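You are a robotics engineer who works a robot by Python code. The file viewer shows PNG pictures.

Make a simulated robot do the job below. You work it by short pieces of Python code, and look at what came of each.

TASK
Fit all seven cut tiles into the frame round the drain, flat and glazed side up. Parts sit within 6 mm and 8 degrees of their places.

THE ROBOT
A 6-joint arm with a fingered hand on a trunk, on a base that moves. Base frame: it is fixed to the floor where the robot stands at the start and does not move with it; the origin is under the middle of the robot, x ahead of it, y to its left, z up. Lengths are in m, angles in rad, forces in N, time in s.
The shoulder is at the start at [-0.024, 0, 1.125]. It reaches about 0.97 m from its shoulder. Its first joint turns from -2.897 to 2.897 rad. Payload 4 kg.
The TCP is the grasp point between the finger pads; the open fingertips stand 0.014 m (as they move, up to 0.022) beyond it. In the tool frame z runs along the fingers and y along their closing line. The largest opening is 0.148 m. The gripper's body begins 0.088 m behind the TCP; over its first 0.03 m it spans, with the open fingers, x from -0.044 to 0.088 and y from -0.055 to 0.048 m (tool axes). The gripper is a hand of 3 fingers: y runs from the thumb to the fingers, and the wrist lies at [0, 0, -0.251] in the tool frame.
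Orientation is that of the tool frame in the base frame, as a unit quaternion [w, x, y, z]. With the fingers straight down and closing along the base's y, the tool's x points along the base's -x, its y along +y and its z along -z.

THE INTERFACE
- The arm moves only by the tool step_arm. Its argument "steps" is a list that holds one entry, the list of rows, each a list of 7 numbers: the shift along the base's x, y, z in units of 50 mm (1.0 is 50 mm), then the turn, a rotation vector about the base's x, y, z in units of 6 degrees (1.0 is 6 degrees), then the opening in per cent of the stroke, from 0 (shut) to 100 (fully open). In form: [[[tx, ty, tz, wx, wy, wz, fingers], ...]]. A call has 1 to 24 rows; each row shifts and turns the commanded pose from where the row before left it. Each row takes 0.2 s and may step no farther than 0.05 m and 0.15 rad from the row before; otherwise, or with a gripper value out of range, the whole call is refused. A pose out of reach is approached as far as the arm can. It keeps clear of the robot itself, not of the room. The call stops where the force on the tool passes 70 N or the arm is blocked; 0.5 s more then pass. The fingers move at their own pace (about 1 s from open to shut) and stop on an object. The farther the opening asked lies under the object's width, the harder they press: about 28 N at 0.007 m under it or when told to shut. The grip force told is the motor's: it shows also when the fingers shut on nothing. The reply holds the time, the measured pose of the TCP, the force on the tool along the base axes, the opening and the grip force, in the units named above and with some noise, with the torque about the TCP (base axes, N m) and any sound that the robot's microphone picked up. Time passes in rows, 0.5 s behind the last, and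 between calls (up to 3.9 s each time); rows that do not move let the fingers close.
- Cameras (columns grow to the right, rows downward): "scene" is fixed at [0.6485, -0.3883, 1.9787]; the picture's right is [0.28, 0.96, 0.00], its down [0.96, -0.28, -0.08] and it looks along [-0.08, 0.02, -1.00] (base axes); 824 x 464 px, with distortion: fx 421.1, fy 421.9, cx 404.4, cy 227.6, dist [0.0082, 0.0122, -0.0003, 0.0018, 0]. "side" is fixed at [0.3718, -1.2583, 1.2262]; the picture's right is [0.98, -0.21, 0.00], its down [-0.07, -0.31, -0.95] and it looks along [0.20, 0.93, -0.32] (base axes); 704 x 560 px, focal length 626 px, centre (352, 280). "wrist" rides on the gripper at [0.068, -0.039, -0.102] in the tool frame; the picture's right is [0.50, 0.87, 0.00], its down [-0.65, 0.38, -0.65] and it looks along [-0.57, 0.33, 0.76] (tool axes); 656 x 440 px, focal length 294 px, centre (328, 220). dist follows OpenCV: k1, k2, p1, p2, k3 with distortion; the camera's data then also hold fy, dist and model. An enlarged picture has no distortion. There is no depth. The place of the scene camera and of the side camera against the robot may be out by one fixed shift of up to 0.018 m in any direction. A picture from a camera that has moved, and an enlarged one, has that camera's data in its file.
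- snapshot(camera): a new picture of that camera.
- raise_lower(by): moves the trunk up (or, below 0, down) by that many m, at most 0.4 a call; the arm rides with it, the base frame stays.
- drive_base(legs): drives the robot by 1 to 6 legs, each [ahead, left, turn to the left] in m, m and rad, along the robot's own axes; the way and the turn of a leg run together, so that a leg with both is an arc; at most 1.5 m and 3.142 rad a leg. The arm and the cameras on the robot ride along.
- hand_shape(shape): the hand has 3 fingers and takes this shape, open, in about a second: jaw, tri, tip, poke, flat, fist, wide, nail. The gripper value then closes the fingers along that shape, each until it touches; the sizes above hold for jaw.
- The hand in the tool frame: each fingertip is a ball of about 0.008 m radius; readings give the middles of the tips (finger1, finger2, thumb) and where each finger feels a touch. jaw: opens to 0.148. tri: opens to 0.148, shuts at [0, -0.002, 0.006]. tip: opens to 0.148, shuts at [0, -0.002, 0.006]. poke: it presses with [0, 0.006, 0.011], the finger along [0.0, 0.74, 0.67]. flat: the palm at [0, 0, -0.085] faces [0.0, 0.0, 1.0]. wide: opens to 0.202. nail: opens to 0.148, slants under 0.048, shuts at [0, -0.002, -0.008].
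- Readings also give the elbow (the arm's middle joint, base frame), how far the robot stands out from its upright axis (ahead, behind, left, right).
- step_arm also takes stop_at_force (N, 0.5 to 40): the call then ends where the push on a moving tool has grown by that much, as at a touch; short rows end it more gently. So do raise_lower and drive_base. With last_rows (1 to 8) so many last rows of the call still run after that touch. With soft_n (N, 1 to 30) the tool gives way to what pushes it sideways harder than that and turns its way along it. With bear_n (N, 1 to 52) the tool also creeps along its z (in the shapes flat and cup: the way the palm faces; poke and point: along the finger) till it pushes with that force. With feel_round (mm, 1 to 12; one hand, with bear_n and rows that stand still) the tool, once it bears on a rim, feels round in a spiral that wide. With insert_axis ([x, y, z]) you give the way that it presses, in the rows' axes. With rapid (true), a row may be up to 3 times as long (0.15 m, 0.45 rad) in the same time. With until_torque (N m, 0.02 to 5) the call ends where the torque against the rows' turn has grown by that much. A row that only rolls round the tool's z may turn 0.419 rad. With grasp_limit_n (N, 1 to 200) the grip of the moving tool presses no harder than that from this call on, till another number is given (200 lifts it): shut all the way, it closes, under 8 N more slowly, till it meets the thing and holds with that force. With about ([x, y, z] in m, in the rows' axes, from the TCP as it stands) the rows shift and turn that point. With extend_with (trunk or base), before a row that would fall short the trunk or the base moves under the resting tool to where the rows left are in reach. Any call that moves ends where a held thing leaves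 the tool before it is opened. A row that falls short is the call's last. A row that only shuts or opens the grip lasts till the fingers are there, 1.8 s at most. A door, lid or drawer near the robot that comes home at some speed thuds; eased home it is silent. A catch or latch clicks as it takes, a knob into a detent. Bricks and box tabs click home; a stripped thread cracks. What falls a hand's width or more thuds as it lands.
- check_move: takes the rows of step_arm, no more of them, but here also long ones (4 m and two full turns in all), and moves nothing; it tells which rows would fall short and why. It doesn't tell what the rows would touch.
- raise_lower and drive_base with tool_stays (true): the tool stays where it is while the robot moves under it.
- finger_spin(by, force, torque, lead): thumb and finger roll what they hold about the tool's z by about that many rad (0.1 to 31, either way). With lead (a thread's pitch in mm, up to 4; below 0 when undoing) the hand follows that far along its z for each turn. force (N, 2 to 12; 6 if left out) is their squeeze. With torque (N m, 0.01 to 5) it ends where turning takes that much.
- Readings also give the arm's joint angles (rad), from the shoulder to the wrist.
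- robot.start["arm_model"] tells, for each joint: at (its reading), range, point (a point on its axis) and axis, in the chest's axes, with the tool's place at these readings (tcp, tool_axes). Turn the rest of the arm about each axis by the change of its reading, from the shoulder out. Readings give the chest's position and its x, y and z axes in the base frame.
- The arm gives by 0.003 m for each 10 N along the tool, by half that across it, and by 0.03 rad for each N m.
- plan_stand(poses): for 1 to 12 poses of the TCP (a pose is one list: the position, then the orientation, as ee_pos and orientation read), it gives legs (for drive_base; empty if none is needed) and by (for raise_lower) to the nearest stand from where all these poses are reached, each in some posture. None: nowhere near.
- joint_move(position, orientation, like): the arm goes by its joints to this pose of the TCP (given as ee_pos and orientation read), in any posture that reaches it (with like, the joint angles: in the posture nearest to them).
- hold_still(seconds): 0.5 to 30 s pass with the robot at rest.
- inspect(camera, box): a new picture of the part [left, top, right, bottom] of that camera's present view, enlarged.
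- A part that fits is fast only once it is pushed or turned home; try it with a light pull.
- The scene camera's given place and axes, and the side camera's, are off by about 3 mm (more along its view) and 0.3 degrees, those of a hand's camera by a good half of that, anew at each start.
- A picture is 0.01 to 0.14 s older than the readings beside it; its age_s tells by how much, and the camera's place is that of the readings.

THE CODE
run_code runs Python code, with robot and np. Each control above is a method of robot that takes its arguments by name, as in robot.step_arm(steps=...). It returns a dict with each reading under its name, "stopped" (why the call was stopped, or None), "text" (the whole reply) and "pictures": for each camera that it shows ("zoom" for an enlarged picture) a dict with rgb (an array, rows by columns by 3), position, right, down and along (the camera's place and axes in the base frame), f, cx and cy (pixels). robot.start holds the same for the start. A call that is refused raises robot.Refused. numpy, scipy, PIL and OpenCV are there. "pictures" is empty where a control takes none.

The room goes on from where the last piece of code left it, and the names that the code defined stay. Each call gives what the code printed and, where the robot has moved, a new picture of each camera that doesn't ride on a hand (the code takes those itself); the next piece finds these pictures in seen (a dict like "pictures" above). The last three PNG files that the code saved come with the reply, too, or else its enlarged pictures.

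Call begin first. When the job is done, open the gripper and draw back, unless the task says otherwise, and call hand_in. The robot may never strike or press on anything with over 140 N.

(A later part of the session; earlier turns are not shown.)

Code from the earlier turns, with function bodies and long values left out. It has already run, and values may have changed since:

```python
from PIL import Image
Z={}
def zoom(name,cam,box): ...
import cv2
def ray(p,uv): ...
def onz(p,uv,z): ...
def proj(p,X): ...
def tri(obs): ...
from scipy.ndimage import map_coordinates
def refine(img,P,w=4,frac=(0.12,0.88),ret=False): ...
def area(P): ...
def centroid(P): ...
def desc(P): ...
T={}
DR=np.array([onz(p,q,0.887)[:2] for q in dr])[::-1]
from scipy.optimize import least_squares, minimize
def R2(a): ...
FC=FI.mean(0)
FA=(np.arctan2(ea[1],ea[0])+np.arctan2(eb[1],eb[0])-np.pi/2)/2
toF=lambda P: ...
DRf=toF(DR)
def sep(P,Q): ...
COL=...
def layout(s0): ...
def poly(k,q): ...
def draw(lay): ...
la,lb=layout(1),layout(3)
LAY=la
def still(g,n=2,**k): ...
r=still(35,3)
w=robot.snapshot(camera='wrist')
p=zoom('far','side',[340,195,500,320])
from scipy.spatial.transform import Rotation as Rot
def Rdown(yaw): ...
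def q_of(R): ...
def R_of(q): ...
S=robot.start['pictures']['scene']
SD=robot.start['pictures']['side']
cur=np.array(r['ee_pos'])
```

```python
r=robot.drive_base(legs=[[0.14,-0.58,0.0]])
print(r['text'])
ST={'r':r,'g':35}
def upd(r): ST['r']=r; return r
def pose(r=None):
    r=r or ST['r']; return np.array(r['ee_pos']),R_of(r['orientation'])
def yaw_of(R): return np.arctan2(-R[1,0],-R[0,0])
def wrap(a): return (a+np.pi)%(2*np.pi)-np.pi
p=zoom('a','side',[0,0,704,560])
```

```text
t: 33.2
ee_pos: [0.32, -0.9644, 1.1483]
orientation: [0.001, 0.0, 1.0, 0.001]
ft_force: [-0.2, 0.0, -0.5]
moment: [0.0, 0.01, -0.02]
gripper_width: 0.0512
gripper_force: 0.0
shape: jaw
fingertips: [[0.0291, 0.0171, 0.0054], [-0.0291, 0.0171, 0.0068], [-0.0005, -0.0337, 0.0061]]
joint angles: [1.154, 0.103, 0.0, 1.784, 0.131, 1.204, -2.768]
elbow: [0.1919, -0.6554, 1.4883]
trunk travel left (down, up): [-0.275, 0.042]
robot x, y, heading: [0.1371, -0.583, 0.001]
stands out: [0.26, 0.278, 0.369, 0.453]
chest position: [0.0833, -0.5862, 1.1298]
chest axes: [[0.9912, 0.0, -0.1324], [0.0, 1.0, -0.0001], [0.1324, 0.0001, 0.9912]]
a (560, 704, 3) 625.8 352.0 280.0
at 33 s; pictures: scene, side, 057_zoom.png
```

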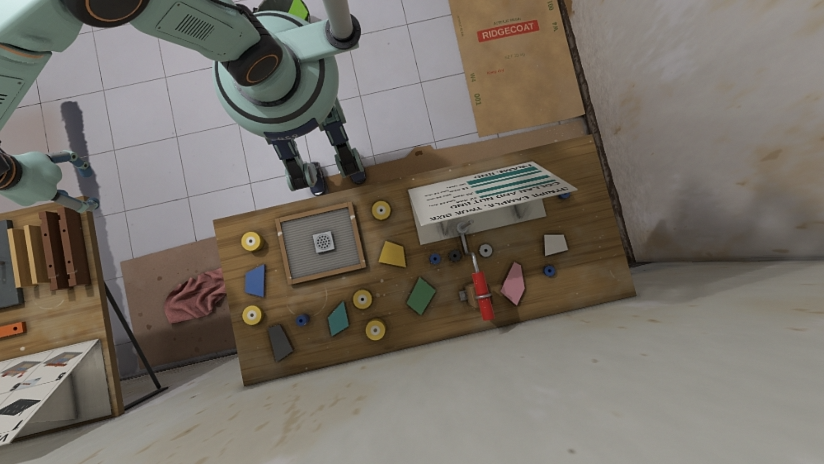

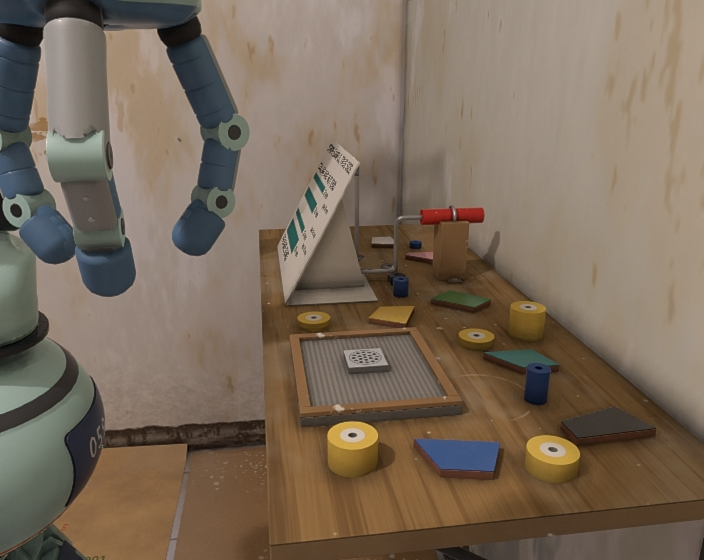

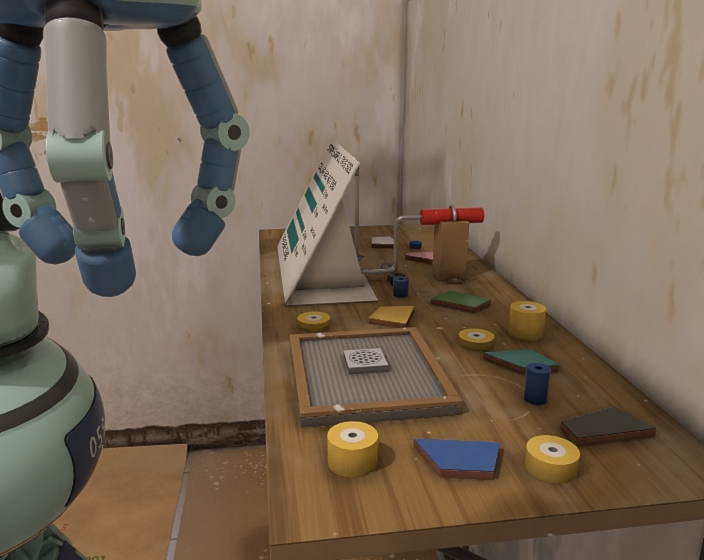

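```python
def rows_to(pos=None,yaw=None,g=None,dyaw=None,sp=0.035,ws=0.14,R=None):
    p0,R0=pose(); g=ST['g'] if g is None else g
    d=np.zeros(3) if pos is None else np.array(pos,float)-p0
    y0=yaw_of(R0)
    if R is not None: 
        dy=0; tilt=Rot.from_matrix(R@R0.T).as_rotvec()
    else:
        dy=dyaw if dyaw is not None else (0 if yaw is None else wrap(yaw-y0))
        tilt=Rot.from_matrix(Rdown(y0)@R0.T).as_rotvec()
    n=int(max(1,np.ceil(np.linalg.norm(d)/sp),np.ceil(np.linalg.norm(tilt+[0,0,dy])/ws)))
    rows=[];Rp=R0
    for i in range(1,n+1):
        Ri=Rot.from_euler('z',dy*i/n).as_matrix()@Rot.from_rotvec(tilt*i/n).as_matrix()@R0
        w=Rot.from_matrix(Ri@Rp.T).as_rotvec();Rp=Ri
        rows.append([float(x) for x in list(d/n/0.05)+list(np.degrees(w)/6)+[g]])
    return rows,g
def go(pos=None,yaw=None,g=None,dyaw=None,sp=0.035,ws=0.14,R=None,check=True,v=True,**k):
    rows,g=rows_to(pos,yaw,g,dyaw,sp,ws,R)
    if check and len(rows)<=24:
        t=robot.check_move(steps=[rows])['text']
        if 'every row is in reach' not in t: raise RuntimeError(t)
    ST['g']=g
    for i in range(0,len(rows),24):
        r=upd(robot.step_arm(steps=[rows[i:i+24]],**k))
        if r['stopped']: print('STOPPED',r['stopped']); break
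    if v: show()
    return r
def show():
    r=ST['r'];p,Rm=pose();print(p,'yaw %.2f'%np.degrees(yaw_of(Rm)),'tilt',np.degrees(Rm[:2,2]).round(2),'F',r['ft_force'],'w',r['gripper_width'],r['gripper_force'],'J',np.round(r['joint angles'],2))
def hold(s=0.5): return upd(robot.hold_still(seconds=s))
def wsnap():
    w=robot.snapshot(camera='wrist'); return w['pictures']['wrist'],w
go([0.45,-0.75,1.08]); go([0.52,-0.6,1.0],g=100)
hold(); show()
p,w=wsnap(); print(w['text'],w.keys()); print({a:b for a,b in p.items() if a!='rgb'})
Image.fromarray(p['rgb']).save('w.png')
```

```text
[ 0.4489 -0.7528  1.0792] yaw -0.00 tilt [0.11 0.11] F [0.2, -0.6, 0.3] w 0.0512 0.1 J [ 0.5  -0.03  0.    2.09  0.08  0.96 -2.11]
[ 0.5212 -0.5988  1.0002] yaw -0.23 tilt [-0.23 -0.46] F [0.1, -0.4, 1.2] w 0.1472 0.1 J [ 0.03  0.15  0.    2.09 -0.01  0.77 -1.6 ]
[ 0.5209 -0.5991  1.0005] yaw -0.00 tilt [-0.11 -0.34] F [0.6, 0.4, 0.1] w 0.1472 0.1 J [ 0.04  0.15  0.    2.09 -0.    0.77 -1.6 ]
taken dict_keys(['stopped', 'text', 'taken', 'pictures'])
{'position': array([ 0.4539, -0.641 ,  1.105 ]), 'right': array([-0.4991,  0.8665, -0.0023]), 'down': array([0.659 , 0.3813, 0.6483]), 'along': array([ 0.5627,  0.3222, -0.7613]), 'f': 294.2, 'cx': 328.0, 'cy': 220.0, 'age_s': 0.04}
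at 37 s; pictures: scene, side, w.png
```

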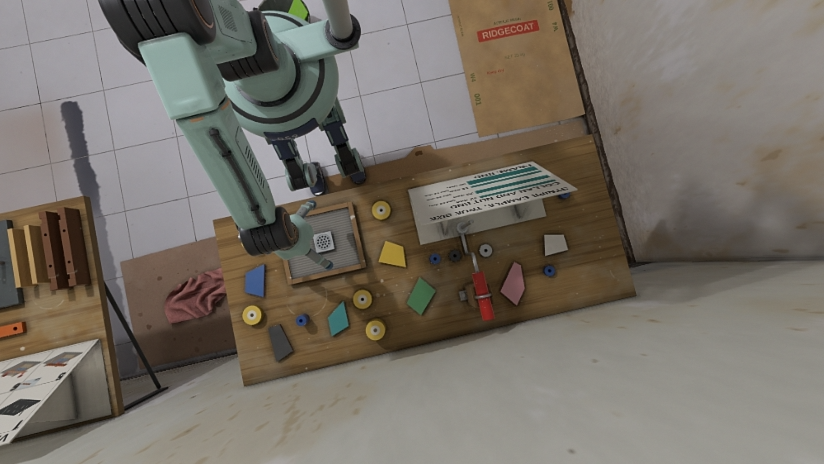

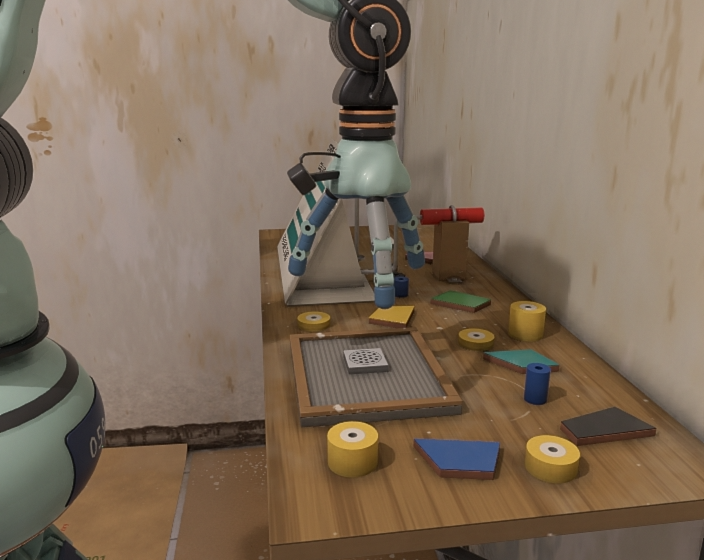

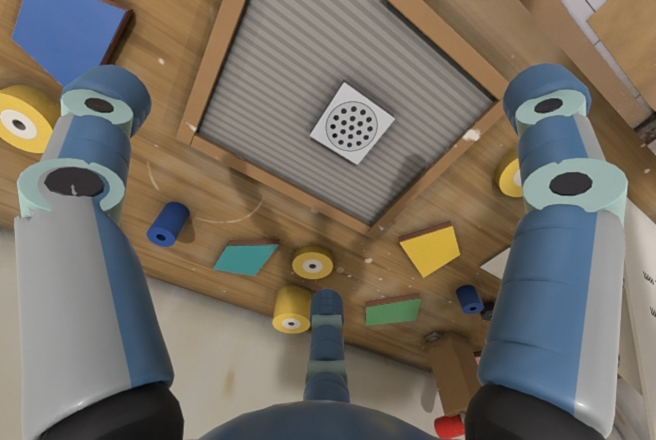

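```python
CAL=[]
def grab(box=None):
    r=hold(0.5)
    p,_=wsnap()
    z=robot.inspect(camera='wrist',box=box or [164,20,492,240])['pictures']['zoom']
    return {'r':r,'w':p,'z':z}
go([0.535,-0.58,0.95],yaw=0,v=False); CAL.append(grab()); show()
for dy,z in [(60,0.95),(-120,0.95),(-60,0.95),(-60,0.95),(-60,0.95),(60,0.92),(90,0.92),(90,0.92)]:
    go([0.535,-0.58,z],dyaw=np.radians(dy),v=False); CAL.append(grab()); show()
ims=[cv2.resize(c['w']['rgb'],(492,330)) for c in CAL]
Image.fromarray(np.vstack([np.hstack(ims[i:i+3]) for i in (0,3,6)])).save('m.png')
Image.fromarray(CAL[-1]['z']['rgb']).save('z.png')
```

```text
[ 0.535  -0.5813  0.9485] yaw 0.00 tilt [-0.11  0.11] F [0.2, -1.0, -0.7] w 0.1472 0.2 J [-0.01  0.28  0.    2.09  0.    0.65 -1.56]
[ 0.5357 -0.5785  0.9509] yaw 60.00 tilt [-0.26 -0.02] F [0.4, 0.5, -0.2] w 0.1472 0.0 J [-0.02  0.27  0.    2.08 -0.    0.65 -2.6 ]
[ 0.5347 -0.5794  0.9505] yaw -59.84 tilt [ 0.03 -0.41] F [0.0, -0.2, 0.2] w 0.1472 0.0 J [-0.02  0.27  0.    2.09 -0.02  0.64 -0.49]
[ 0.5335 -0.5798  0.9487] yaw -120.00 tilt [-0.16  0.04] F [-0.1, 0.0, -1.2] w 0.1472 0.1 J [-0.01  0.28  0.    2.09 -0.    0.64  0.54]
[ 0.5356 -0.58    0.9507] yaw -179.89 tilt [ 0.11 -0.11] F [0.6, 0.5, -0.2] w 0.1472 0.0 J [-0.01  0.28  0.    2.09 -0.01  0.64  1.59]
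[ 0.5352 -0.5799  0.9506] yaw 120.00 tilt [-0.06 -0.1 ] F [-0.1, -0.1, 0.0] w 0.1472 0.0 J [-0.01  0.28  0.    2.09 -0.    0.64  2.64]
[ 0.5349 -0.5811  0.9198] yaw 179.89 tilt [0.   0.23] F [-0.1, 0.0, 0.0] w 0.1472 0.0 J [-0.01  0.34  0.    2.11 -0.    0.56  1.58]
[ 0.5348 -0.5793  0.92  ] yaw -90.00 tilt [0.08 0.08] F [0.5, 0.5, -0.3] w 0.1472 0.1 J [-0.01  0.34  0.    2.1   0.    0.56  0.01]
[ 0.5352 -0.5805  0.9183] yaw -0.12 tilt [0.46 0.23] F [0.2, 0.6, -0.4] w 0.1472 0.0 J [-0.01  0.34  0.    2.11  0.    0.56 -1.57]
at 62 s; pictures: scene, side, m.png, z.png
```

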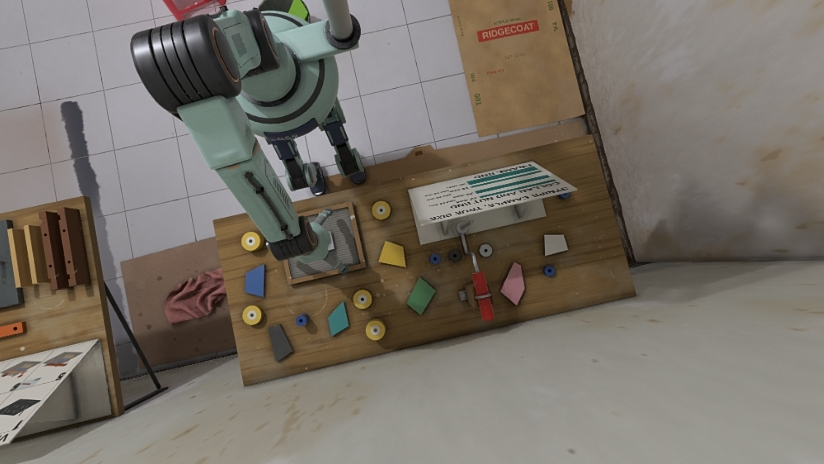

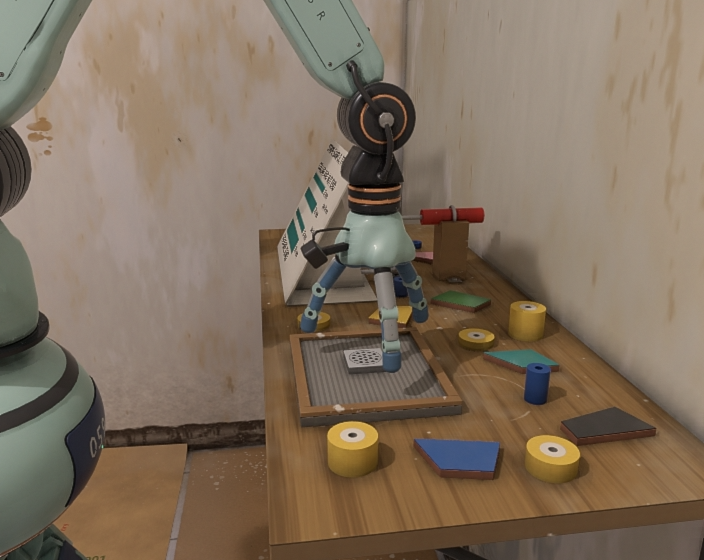

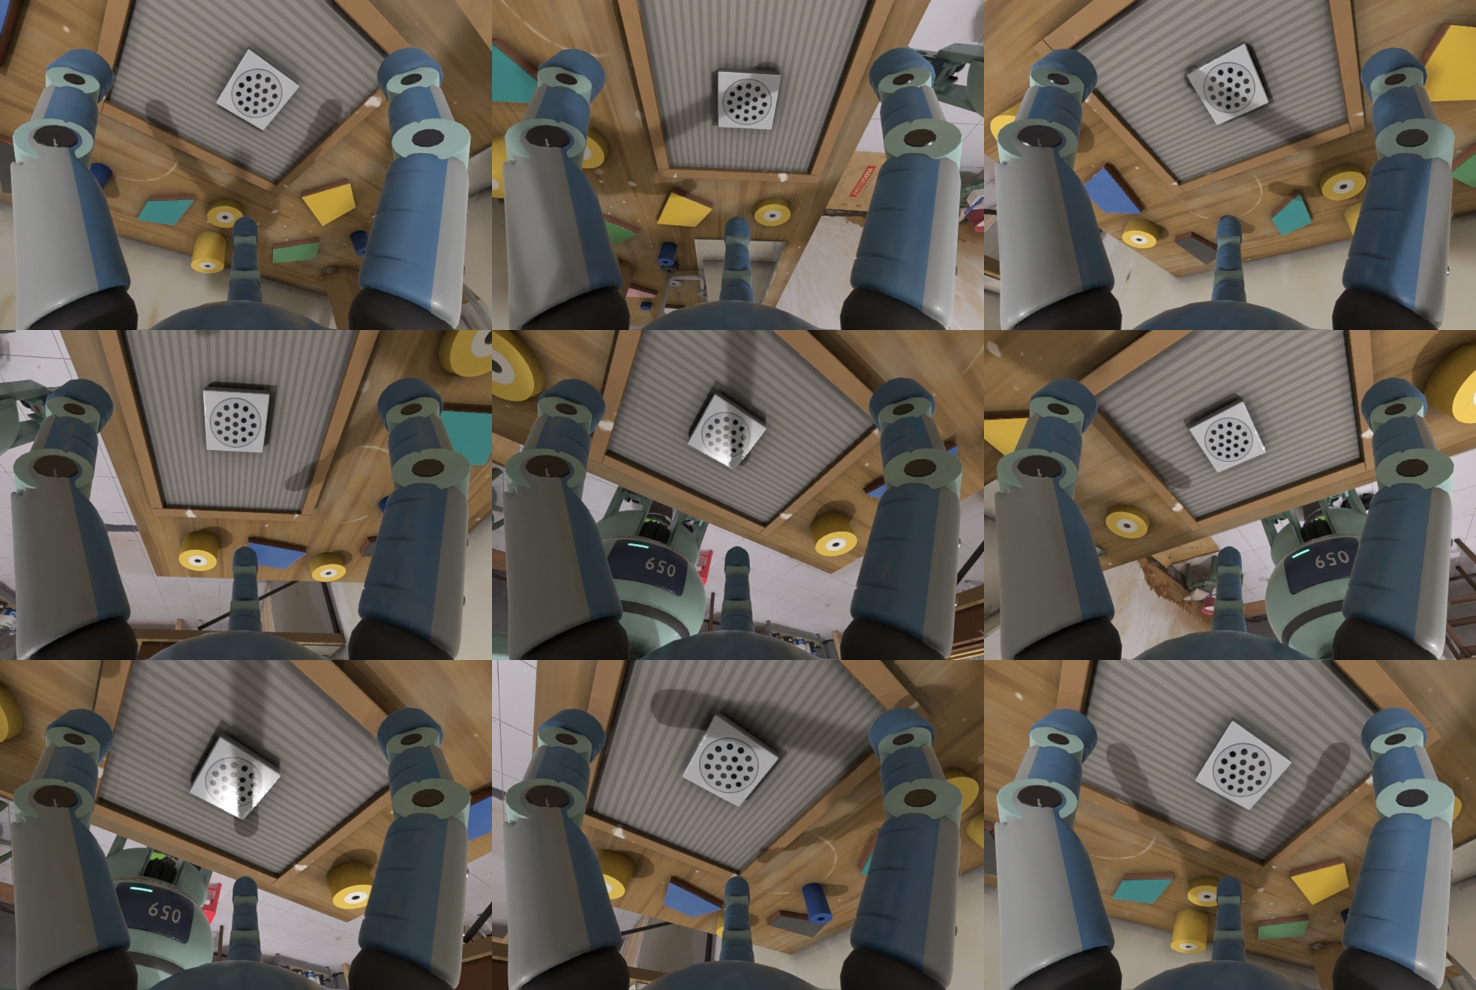

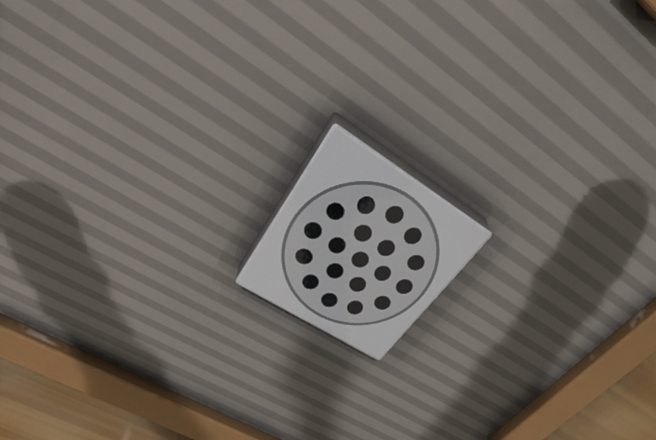

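```python
from scipy import ndimage as ndi
def dots(p,c3,rad=0.019):
    g=cv2.cvtColor(p['rgb'],cv2.COLOR_RGB2GRAY).astype(np.float32)
    c=proj(p,c3); s=p['f']/((np.array(c3)-p['position'])@p['along'])
    k=int(s*0.0065)|1
    cl=cv2.morphologyEx(cv2.GaussianBlur(g,(0,0),0.7),cv2.MORPH_CLOSE,cv2.getStructuringElement(cv2.MORPH_ELLIPSE,(k,k)))
    m=(g/cl<0.62).astype(np.uint8)
    m=cv2.morphologyEx(m,cv2.MORPH_OPEN,np.ones((3,3),np.uint8))
    n,lab,st,ce=cv2.connectedComponentsWithStats(m)
    out=[]
    for i in range(1,n):
        a=st[i,4]/s**2*1e6
        if 6<a<25 and np.linalg.norm(onz(p,ce[i],c3[2])[:2]-c3[:2])<rad+0.006 and st[i,4]>0.6*st[i,2]*st[i,3]: out.append(ce[i])
    return np.array(out)
dc=np.r_[DR.mean(0),0.887]
d0=dots(Z['frame'],dc); D0=np.array([onz(Z['frame'],q,0.887) for q in d0]); print(len(d0),D0.mean(0),np.sort(np.linalg.norm(D0-D0.mean(0),axis=1)))
for c in CAL:
    d=dots(c['z'],dc); c['d']=d
    print(len(d), np.array([onz(c['z'],q,0.887) for q in d]).mean(0)-D0.mean(0))
```

```text
19 [ 0.5353 -0.5742  0.887 ] [0.0001 0.0073 0.0073 0.0073 0.0073 0.0073 0.0073 0.0143 0.0144 0.0144 0.0144 0.0144 0.0144 0.0144 0.0145 0.0145 0.0145 0.0145 0.0145]
16 [-0.009  -0.0037  0.    ]
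19 [-0.0072 -0.0047  0.    ]
16 [-0.0102 -0.0007  0.    ]
19 [-0.0093  0.0009  0.    ]
10 [-0.0014  0.0009  0.    ]
19 [-0.0054 -0.0031  0.    ]
6 [-0.0006 -0.0078 -0.    ]
19 [-0.0105  0.0012  0.    ]
16 [-0.01  -0.003  0.   ]
at 62 s; pictures: none, as the robot has not moved
```

```python
def corr(p,x):
    Rc=np.stack([p['right'],p['down'],p['along']],1); u,s,vt=np.linalg.svd(Rc); Rc=u@vt
    R=Rc@Rot.from_rotvec(x[3:6]).as_matrix(); q=dict(p)
    q['position']=np.array(p['position'])+Rc@x[:3]; q['right'],q['down'],q['along']=R.T
    return q
Dm=D0-D0.mean(0)
for c in CAL:
    W=np.array([onz(c['z'],q,0.887) for q in c['d']]); best=None
    for i in range(len(W)):
        for j in range(19):
            sh=W[i]-D0[j]
            dd=np.linalg.norm((W-sh)[:,None]-D0[None],axis=2); e=np.minimum(dd.min(1),0.002).mean()+0.02*np.linalg.norm(sh[:2]-[-0.008,-0.002])
            if best is None or e<best[0]: best=(e,dd.argmin(1),dd.min(1)<0.0015,sh)
    c['m']=best; print(round(best[0]*1000,2),best[2].sum(),best[3])
def res(x):
    out=[]
    P=Dm@Rot.from_euler('z',x[9]).as_matrix().T*(1+x[10])+D0.mean(0)+x[6:9]
    for c in CAL:
        _,idx,ok,_=c['m']
        if ok.sum()<9: continue
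        out.append((proj(corr(c['z'],x),P[idx[ok]])-c['d'][ok]).ravel())
    out.append(x[:3]/0.002*2); out.append(x[3:6]/0.003*2); out.append([x[10]/0.005*2])
    return np.concatenate(out)
s=least_squares(res,np.zeros(11),x_scale=0.001); print(s.x,np.sqrt((s.fun**2).mean()))
XW=s.x[:6].copy()
P=Dm@Rot.from_euler('z',s.x[9]).as_matrix().T*(1+s.x[10])+D0.mean(0)+s.x[6:9]
for c in CAL:
    _,idx,ok,_=c['m']; print((np.array([onz(corr(c['z'],XW),q,P[0,2]) for q in c['d'][ok]])-P[idx[ok]]).mean(0)*1000)
```

```text
0.35 16 [-0.0112 -0.0047  0.    ]
0.34 19 [-0.0072 -0.0047  0.    ]
0.46 16 [-0.0125 -0.0005  0.    ]
0.37 19 [-0.0093  0.001   0.    ]
0.43 10 [-0.0053  0.001   0.    ]
0.37 19 [-0.0054 -0.003   0.    ]
0.57 6 [-0.0042 -0.0002  0.    ]
0.54 19 [-0.0104  0.0013  0.    ]
0.52 16 [-0.0121 -0.004   0.    ]
[-0.0012 -0.0001  0.001  -0.0007  0.0087  0.0074 -0.0088 -0.0017 -0.0066  0.0034  0.0043] 1.3922267901961984
[-0.0368 -0.4392  0.    ]
[0.4691 0.5052 0.    ]
[-0.6723  0.1861  0.    ]
[-0.0454 -0.607   0.    ]
[0.7818 0.5458 0.    ]
[-0.2183 -0.154   0.    ]
[ 0.8574 -0.7245  0.    ]
[ 0.2811 -0.0803  0.    ]
[-0.3633  0.2788  0.    ]
at 62 s; pictures: none, as the robot has not moved
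```

```python
from scipy.optimize import linprog
SC=1.005
L0={k:(T[k]-centroid(T[k]))*SC for k in T}
HA,HB=0.15270/2*SC,0.18275/2*SC; C=np.array([[HA,-HB],[HA,HB],[-HA,HB],[-HA,-HB]]); DRf=DRf*SC
LAY=layout(1)
RHO=0.0085
def edges(P):
    E=np.roll(P,-1,0)-P;L=np.linalg.norm(E,axis=1);t=E/L[:,None];N=np.stack([t[:,1],-t[:,0]],1);return t,N,L
import itertools
def grasps(k):
    P=L0[k];t,N,L=edges(P);out=[]
    for es in itertools.product(range(len(P)),repeat=3):
        if len(set(es))<2 or es[0]!=min(es): continue
        for ph in np.radians(np.arange(0,360,1.0)):
            U=np.array([[np.cos(ph+i*2*np.pi/3),np.sin(ph+i*2*np.pi/3)] for i in range(3)])
            ca=np.array([U[i]@N[es[i]] for i in range(3)])
            if ca.min()<0.42: continue
            A=np.array([[*N[e],ca[i]] for i,e in enumerate(es)]);b=np.array([N[e]@P[e]+RHO for e in es])
            if abs(np.linalg.det(A))<0.05: continue
            cx,cy,rr=np.linalg.solve(A,b)
            if rr<0.015: continue
            B=np.array([cx,cy])+rr*U; s=np.array([(B[i]-P[e])@t[e] for i,e in enumerate(es)])
            mg=np.minimum(s,L[list(es)]-s).min()
            if mg<0.004: continue
            out.append(dict(es=es,ph=ph,c=np.array([cx,cy]),r=rr,mg=mg,al=np.degrees(np.arccos(np.clip(ca,-1,1))),B=B))
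    return out
G={k:grasps(k) for k in T}
pan=[]
for k in T:
    im=np.full((380,380,3),120,np.uint8);f=lambda P:np.round(np.stack([P[:,1]*3000+190,P[:,0]*3000+190],1)).astype(np.int32)
    Rk=R2(LAY[k][2]); cv2.fillPoly(im,[f(L0[k]@Rk.T)],COL[k])
    by={}
    for g in G[k]: by.setdefault(g['es'],[]).append(g)
    for j,(es,gs) in enumerate(by.items()):
        g=min(gs,key=lambda g:g['al'].max()+2.5*max(0,10-g['mg']*1000))
        print(k,j,es,'ph',round(np.degrees(g['ph'])),'c',g['c']*1000,'r %.1f mg %.1f'%(g['r']*1000,g['mg']*1000),g['al'].round(0))
        for b in f(g['B']@Rk.T): cv2.circle(im,tuple(map(int,b)),25,[(255,0,0),(0,255,0),(0,0,255),(0,0,0),(255,255,255),(255,0,255)][j%6],2)
    pan.append(im)
pan.append(cv2.resize(draw(LAY),(380,380)))
Image.fromarray(np.vstack([np.hstack(pan[:4]),np.hstack(pan[4:])])).save('g.png')
```

```text
blue 0 (0, 1, 2) ph 226 c [ 5.2141 -2.9537] r 37.5 mg 9.9 [27. 17. 32.]
blue 1 (0, 2, 3) ph 283 c [-5.9763 -0.3234] r 37.5 mg 14.8 [30. 31. 27.]
dark 0 (0, 1, 3) ph 6 c [13.4202  2.1681] r 33.2 mg 24.3 [12. 24. 24.]
dark 1 (1, 2, 3) ph 66 c [-19.6311  -1.3055] r 33.2 mg 14.5 [36.  6. 36.]
teal 0 (0, 2, 3) ph 286 c [-7.7246  2.6856] r 38.3 mg 4.1 [20. 40. 45.]
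yellow 0 (0, 1, 2) ph 296 c [-0.9159 -0.6045] r 42.9 mg 7.0 [37. 26. 31.]
yellow 1 (0, 1, 3) ph 329 c [-5.9179 -0.0351] r 39.2 mg 6.4 [ 4.  7. 26.]
yellow 2 (0, 2, 3) ph 13 c [ 2.3853 -1.4229] r 40.8 mg 9.9 [40. 12. 18.]
green 0 (0, 1, 3) ph 314 c [ 4.9407 -4.8667] r 39.7 mg 18.7 [10. 32. 32.]
green 1 (1, 2, 3) ph 14 c [-4.4715  4.8654] r 38.6 mg 21.5 [28. 10. 28.]
pink 0 (0, 2, 4) ph 325 c [10.3776 -5.9284] r 38.4 mg 5.5 [22.  3. 22.]
pink 1 (1, 2, 4) ph 5 c [7.6489 2.2687] r 41.7 mg 14.2 [42. 43. 18.]
pink 2 (2, 3, 4) ph 33 c [-21.5018  11.7399] r 38.5 mg 7.9 [49. 16. 46.]
white 0 (0, 2, 3) ph 21 c [-0.9352  0.0352] r 35.0 mg 10.5 [23. 23.  7.]
at 62 s; pictures: g.png
```

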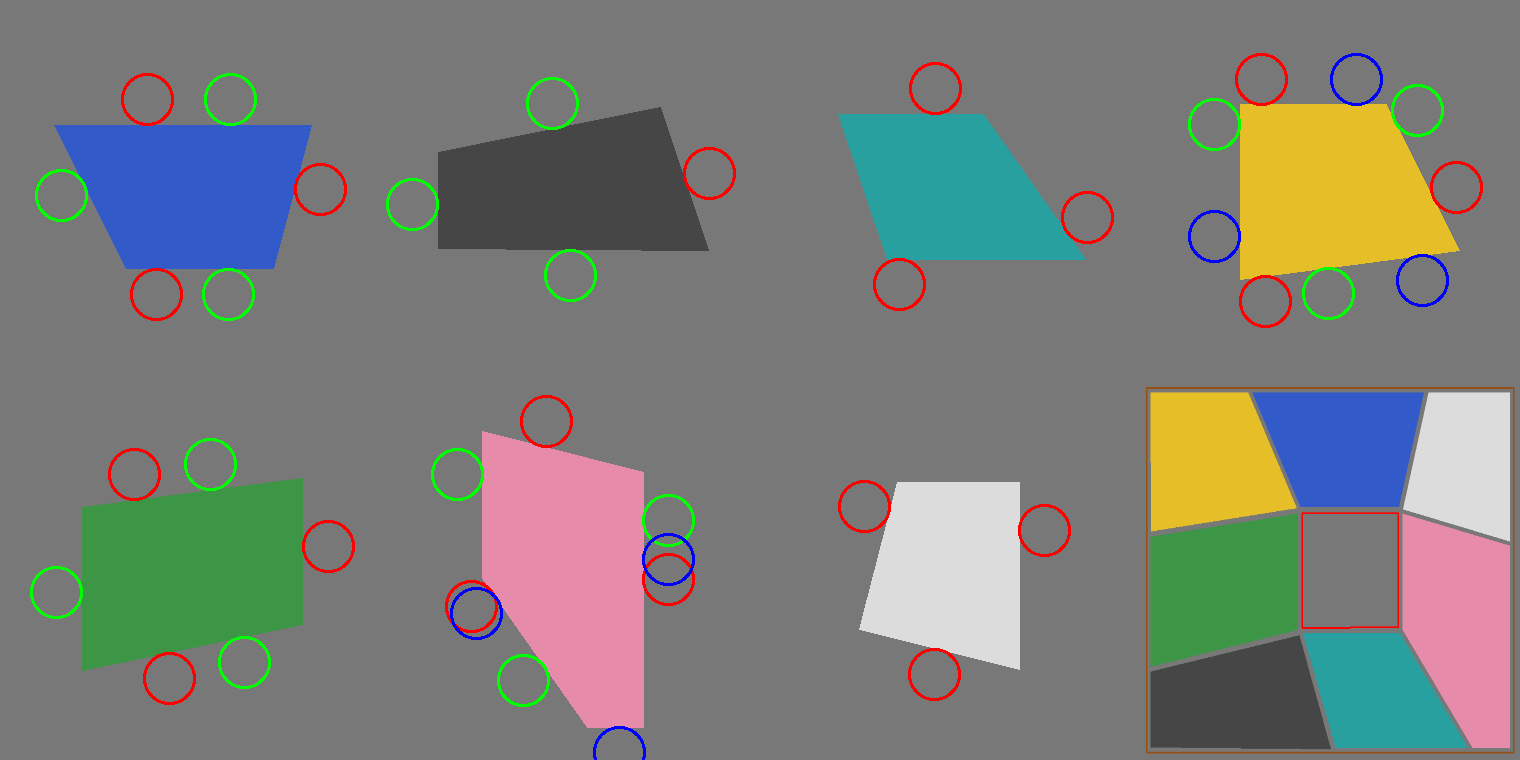

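```python
SH=np.array([-0.0088,-0.0017]); CAM0=np.array([0.6485,-0.3883])
def s2w(P): return CAM0+(np.array(P)-CAM0)*SC+SH+(dc[:2]-CAM0)*(1-SC)
ZT=0.869
POSE={k:np.r_[s2w(centroid(T[k])),0.0] for k in T}
FP=np.r_[s2w(FC),FA+0.003]
def edge_pts(p,P3,w,step=0.002,trim=0.003,excl=(),exr=0.012,sign=None,only=None):
    """find image edge points near the projected polygon edges"""
    img=ndi.gaussian_filter(p['rgb'].astype(np.float32),(0.7,0.7,0)); H,Wd=img.shape[:2]; out=[]
    n=len(P3)
    for i in range(n):
        if only is not None and i not in only: continue
        a,b=P3[i],P3[(i+1)%n];L=np.linalg.norm(b-a);t=(b-a)/L;no=np.array([t[1],-t[0],0])
        for s_ in np.arange(trim,L-trim,step):
            X=a+t*s_
            if any(np.linalg.norm(X[:2]-e[:2])<exr for e in excl): continue
            if (X-p['position'])@p['along']<0.02: continue
            ss=np.arange(-w-0.0012,w+0.0012,0.0001); uv=proj(p,X+ss[:,None]*no)
            if uv.min()<2 or uv[:,0].max()>Wd-3 or uv[:,1].max()>H-3: continue
            prof=np.stack([map_coordinates(img[...,c],[uv[:,1],uv[:,0]],order=1) for c in range(3)],1)
            j=sign(prof)
            if j is not None: out.append((i,proj(p,X+no*np.interp(j,np.arange(len(ss)),ss))))
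    return out
def tile_sign(ref):
    ref=np.array(ref,float); rc=ref/ref.sum()
    def f(prof):
        ins=prof[:8].mean(0)
        if np.abs(ins/ins.sum()-rc).sum()>0.12 or not 0.4<ins.sum()/ref.sum()<2.2: return None
        g=np.linalg.norm(prof[6:]-prof[:-6],axis=1)
        ch=prof/(prof.sum(1,keepdims=True)+20); g=g/ins.sum()+np.linalg.norm(ch[6:]-ch[:-6],axis=1)*1.5
        if g.max()<0.07: return None
        j=np.argmax(g>0.6*g.max())
        while j+1<len(g) and g[j+1]>g[j]: j+=1
        if j<3 or j>len(g)-4: return None
        return (g[j-3:j+4]**2@np.arange(j-3,j+4))/(g[j-3:j+4]**2).sum()+3
    return f
def P3(k,q,z): 
    P=poly(k,q); return np.c_[P,np.full(len(P),z)]
def fit_tile(p,k,q,z,ws=(0.005,0.002,0.0012),excl=(),freez=False,v=True,exr=0.012):
    q=np.array(q,float)
    uv=proj(p,np.r_[q[:2],z]).astype(int); ref=np.median(p['rgb'][max(0,uv[1]-6):uv[1]+7,max(0,uv[0]-6):uv[0]+7].reshape(-1,3),0)
    for w in ws:
        pts=edge_pts(p,P3(k,q,z),w,excl=excl,sign=tile_sign(ref),exr=exr)
        I=np.array([a for a,b in pts]); O,D=zip(*[ray(p,b) for a,b in pts]);O=np.array(O);D=np.array(D)
        def rs(x):
            zz=x[3] if freez else z
            X=(O+D*((zz-O[:,2])/D[:,2])[:,None])[:,:2];P=poly(k,x[:3]);t,N,L=edges(P)
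            return ((X-P[I])*N[I]).sum(1)*1000
        s=least_squares(rs,np.r_[q,z] if freez else q,loss='cauchy',f_scale=max(0.25,w*200),x_scale=[.001,.001,.02,.001][:4 if freez else 3])
        q=s.x[:3]; z=s.x[3] if freez else z
    if v: print(k,'fit',q[:2],'%.2f deg z %.4f'%(np.degrees(q[2]),z),'edges',[(int((I==i).sum()),round(float(np.median(s.fun[I==i])),2)) if (I==i).any() else None for i in range(len(L0[k]))],'mad %.2f'%np.median(np.abs(s.fun)))
    return q,z
def overlay(p,polys,name='o.png',sc=2):
    im=cv2.resize(p['rgb'],None,fx=sc,fy=sc,interpolation=cv2.INTER_CUBIC)
    for P in polys: cv2.polylines(im,[np.round(((proj(p,P)+0.5)*sc-0.5)*16).astype(np.int32)],True,(255,0,0),1,cv2.LINE_AA,4)
    Image.fromarray(im).save(name)
def wz(box=(148,10,508,252)): return corr(robot.inspect(camera='wrist',box=list(box))['pictures']['zoom'],XW)
def best(k,es): return min([g for g in G[k] if g['es']==es],key=lambda g:g['al'].max()+2.5*max(0,10-g['mg']*1000))
def tool_for(g,q,near):
    c=q[:2]+R2(q[2])@g['c']; y=g['ph']+q[2]-np.pi/6
    y=near+((y-near+np.pi/3)%(2*np.pi/3)-np.pi/3); return c,y
def gpct(r): return (2*r-0.016)/0.148*100
k='green'; g=best(k,(1,2,3)); c,y=tool_for(g,POSE[k],0)
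go([0.535,-0.58,0.97],g=58,v=False); go([c[0],c[1],0.97],yaw=y,v=False); go([c[0],c[1],0.915],yaw=y); hold(); show()
p=wz(); q,z=fit_tile(p,k,POSE[k],ZT); fit_tile(p,k,q,ZT,freez=True); print(POSE[k]); overlay(p,[P3(k,q,z)])
```

```text
[ 0.7294 -0.3657  0.9137] yaw -16.21 tilt [ 0.21 -0.15] F [0.2, -0.3, 0.4] w 0.086 0.0 J [-0.35  0.86  0.    1.1  -0.05  1.06 -0.92]
[ 0.7282 -0.3651  0.9131] yaw -16.21 tilt [ 0.32 -0.16] F [-0.9, -0.2, 0.1] w 0.086 0.0 J [-0.35  0.86  0.    1.1  -0.05  1.05 -0.92]
green fit [ 0.7305 -0.3738] 0.02 deg z 0.8690 edges [(22, 0.1), (35, 0.18), (25, 0.06), (35, 0.12)] mad 0.12
green fit [ 0.7302 -0.3739] -0.01 deg z 0.8696 edges [(22, -0.05), (35, 0.08), (25, -0.04), (35, 0.07)] mad 0.07
[ 0.7334 -0.3721  0.    ]
at 67 s; pictures: scene, side, o.png
```

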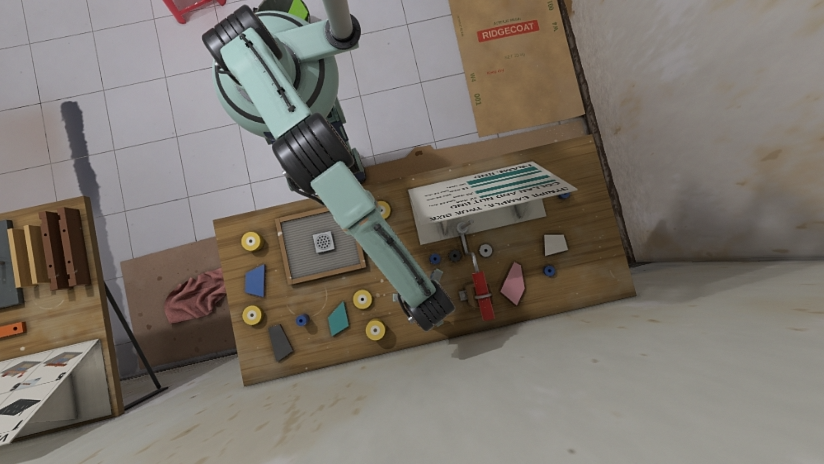

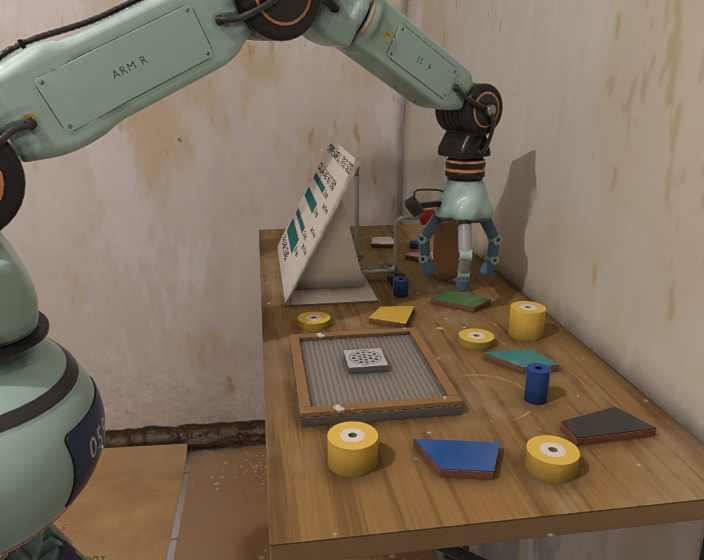

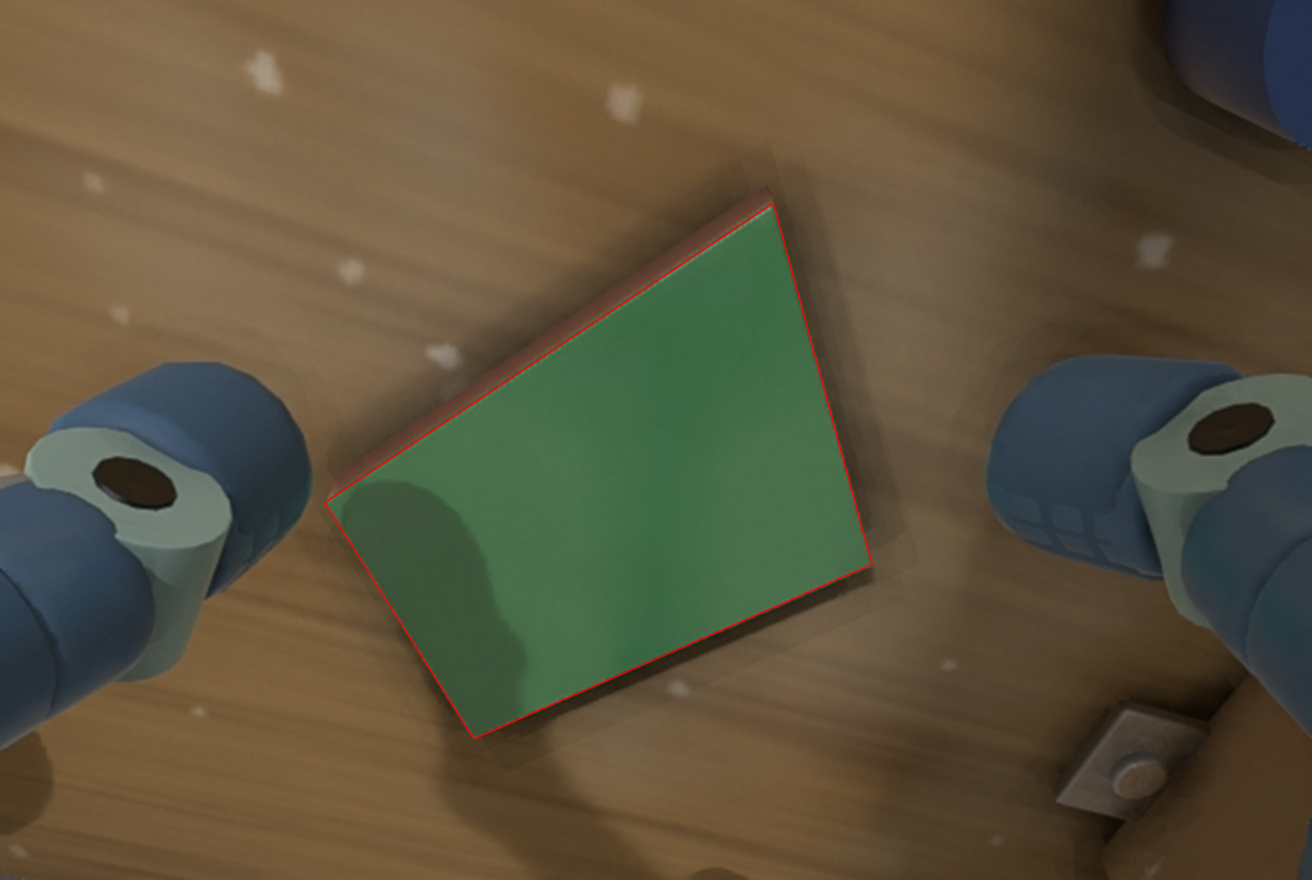

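```python
POSE[k]=q; c,y=tool_for(g,q,0)
go([c[0],c[1],0.885],yaw=y,sp=0.015); 
r=go([c[0],c[1],0.866],yaw=y,sp=0.002,stop_at_force=3); print(r['text'])
r=hold(); show(); print(r['mean force'],r['fingertips'],c)
pp=proj(SD,[c[0]+0.009,c[1],0.885]); zoom('s','side',[pp[0]-59,pp[1]-47,pp[0]+59,pp[1]+47])
```

```text
[ 0.7274 -0.3688  0.8835] yaw -16.10 tilt [-0.34  0.05] F [-0.5, 0.3, 0.0] w 0.086 0.0 J [-0.34  0.9   0.    1.11 -0.05  1.01 -0.93]
STOPPED stopped in row 7: the force on the tool changed by as much as was asked; the commanded pose now lies on the row's line, as far along as the tool got
[ 0.7271 -0.3705  0.8761] yaw -15.63 tilt [-0.21  0.14] F [-0.5, 0.0, 0.9] w 0.0859 0.2 J [-0.34  0.91  0.    1.12 -0.05  0.99 -0.94]
t: 69.8
ee_pos: [0.7271, -0.3705, 0.8761]
orientation: [-0.002, 0.136, 0.991, 0.001]
ft_force: [-0.5, 0.0, 0.9]
moment: [-0.03, -0.03, -0.02]
gripper_width: 0.0859
gripper_force: 0.2
shape: jaw
fingertips: [[0.0436, 0.0255, 0.0062], [-0.0433, 0.026, 0.0058], [-0.0003, -0.0511, 0.0062]]
touch: [-, [-0.046, 0.0238, 0.0155], -]
joint angles: [-0.339, 0.908, 0.0, 1.121, -0.049, 0.99, -0.935]
elbow: [0.4366, -0.4809, 1.2856]
joints allow a turn about the tool's z of: [3.84, -2.094]
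trunk travel left (down, up): [-0.275, 0.042]
robot x, y, heading: [0.1372, -0.5831, 0.001]
stands out: [0.668, 0.278, 0.369, 0.26]
chest position: [0.0832, -0.5865, 1.1298]
chest axes: [[0.9912, 0.0, -0.1322], [0.0, 1.0, 0.0], [0.1322, 0.0, 0.9912]]
stopped in row 7: the force on the tool changed by as much as was asked; the commanded pose now lies on the row's line, as far along as the tool got
[ 0.7271 -0.3705  0.8761] yaw -15.63 tilt [-0.23  0.03] F [-1.3, -1.2, 0.9] w 0.0859 0.0 J [-0.34  0.91  0.    1.12 -0.05  0.99 -0.94]
[-0.49, -0.04, 0.73] [[0.0436, 0.0255, 0.0062], [-0.0433, 0.026, 0.0058], [-0.0003, -0.0511, 0.0062]] [ 0.726 -0.369]
s (560, 704, 3) 3728.4 -283.7 203.1
at 70 s; pictures: scene, side, 126_zoom.png
```

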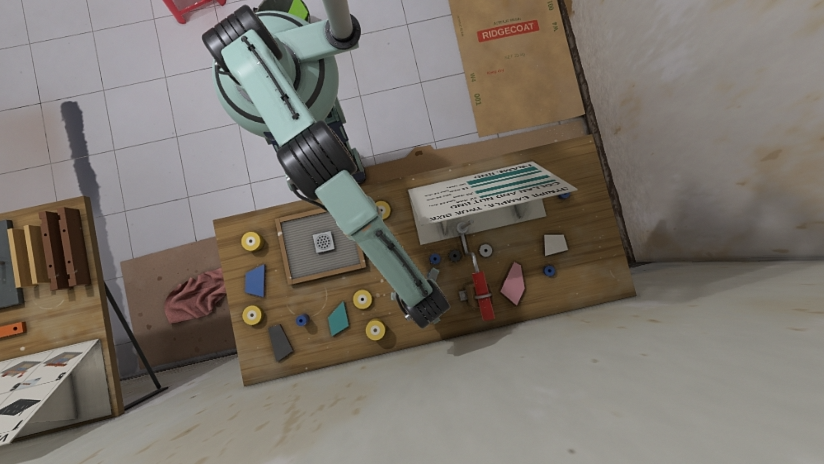

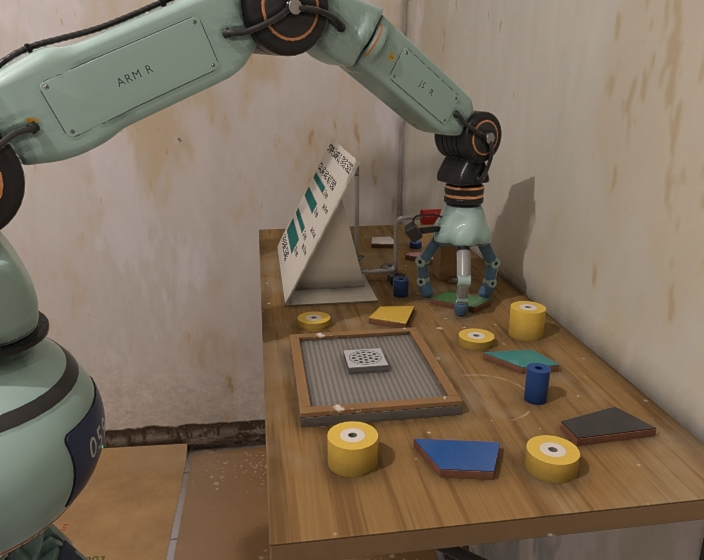

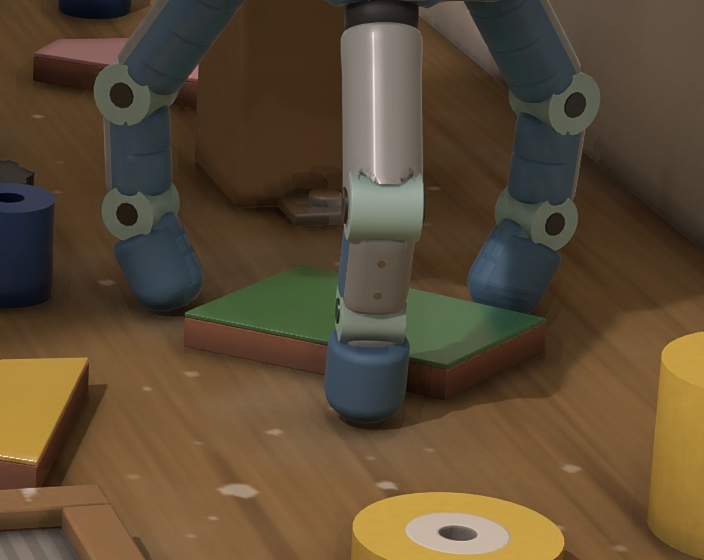

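```python
def fine(pos,yaw,tol=0.0005,n=4,**k):
    for i in range(n):
        p0,R0=pose(); e=np.array(pos)-p0; ey=wrap(yaw-yaw_of(R0))
        if np.abs(e).max()<tol and abs(ey)<0.005: break
        rows,_=rows_to(pos,yaw,sp=0.01); rows.append([0,0,0,0,0,0,ST['g']])
        r=upd(robot.step_arm(steps=[rows],**k))
        if r['stopped']: print(r['stopped']); break
        print('  err',((np.array(pos)-pose()[0])*1000).round(1),round(np.degrees(wrap(yaw-yaw_of(pose()[1]))),2))
    show()
fine([c[0],c[1],0.8772],y)
def grip(g,n=3,**k):
    ST['g']=g; return upd(still(g,n,**k))
r=grip(25,4,grasp_limit_n=10); print(r['text'])
print(np.linalg.norm(np.array(r['fingertips'])[:,:2],axis=1))
zoom('s','side',[pp[0]-59,pp[1]-47,pp[0]+59,pp[1]+47])
def tipsW(r=None):
    r=r or ST['r'];p0,R0=pose(r); return np.array(r['fingertips'])@R0.T+p0
p=wz(); q,z=fit_tile(p,k,POSE[k],0.870,excl=tipsW(),freez=True); overlay(p,[P3(k,q,z)]); Image.fromarray(Z['s']['rgb']).save('s.png')
```

```text
err [-0.   1.6  0.3] 0.11
  err [ 1.  -0.5  0.6] 0.0
  err [-0.2 -1.5  0.2] 0.11
  err [0.3 1.  0.9] 0.11
[ 0.7257 -0.37    0.8763] yaw -16.10 tilt [-0.1   0.13] F [0.1, 0.6, 0.4] w 0.0859 0.1 J [-0.34  0.9   0.    1.12 -0.05  0.99 -0.92]
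t: 74.2
ee_pos: [0.7256, -0.3699, 0.8763]
orientation: [0.0, 0.14, 0.99, 0.0]
ft_force: [-1.1, -0.1, 0.1]
mean force: [-0.24, 0.27, 0.24]
moment: [-0.04, -0.02, -0.03]
gripper_width: 0.0533
gripper_force: 9.5
shape: jaw
fingertips: [[0.0288, 0.0165, 0.0061], [-0.0305, 0.0186, 0.0056], [0.0008, -0.0338, 0.0056]]
touch: [[0.0248, 0.013, 0.0071], [-0.0282, 0.0141, 0.007], [-0.0033, -0.0288, 0.0074]]
joint angles: [-0.342, 0.904, 0.0, 1.124, -0.051, 0.991, -0.923]
elbow: [0.4363, -0.4778, 1.2845]
joints allow a turn about the tool's z of: [3.84, -2.094]
trunk travel left (down, up): [-0.275, 0.042]
robot x, y, heading: [0.1372, -0.5831, 0.001]
stands out: [0.661, 0.278, 0.369, 0.26]
chest position: [0.0832, -0.5864, 1.1298]
chest axes: [[0.9912, 0.0, -0.1322], [0.0, 1.0, 0.0], [0.1322, 0.0, 0.9912]]
[0.0332 0.0357 0.0338]
s (560, 704, 3) 3728.4 -283.7 203.1
green fit [ 0.7322 -0.375 ] 0.17 deg z 0.8704 edges [(15, -0.13), (14, 0.15), (14, -0.08), (18, 0.11)] mad 0.11
at 74 s; pictures: scene, side, o.png, s.png
```

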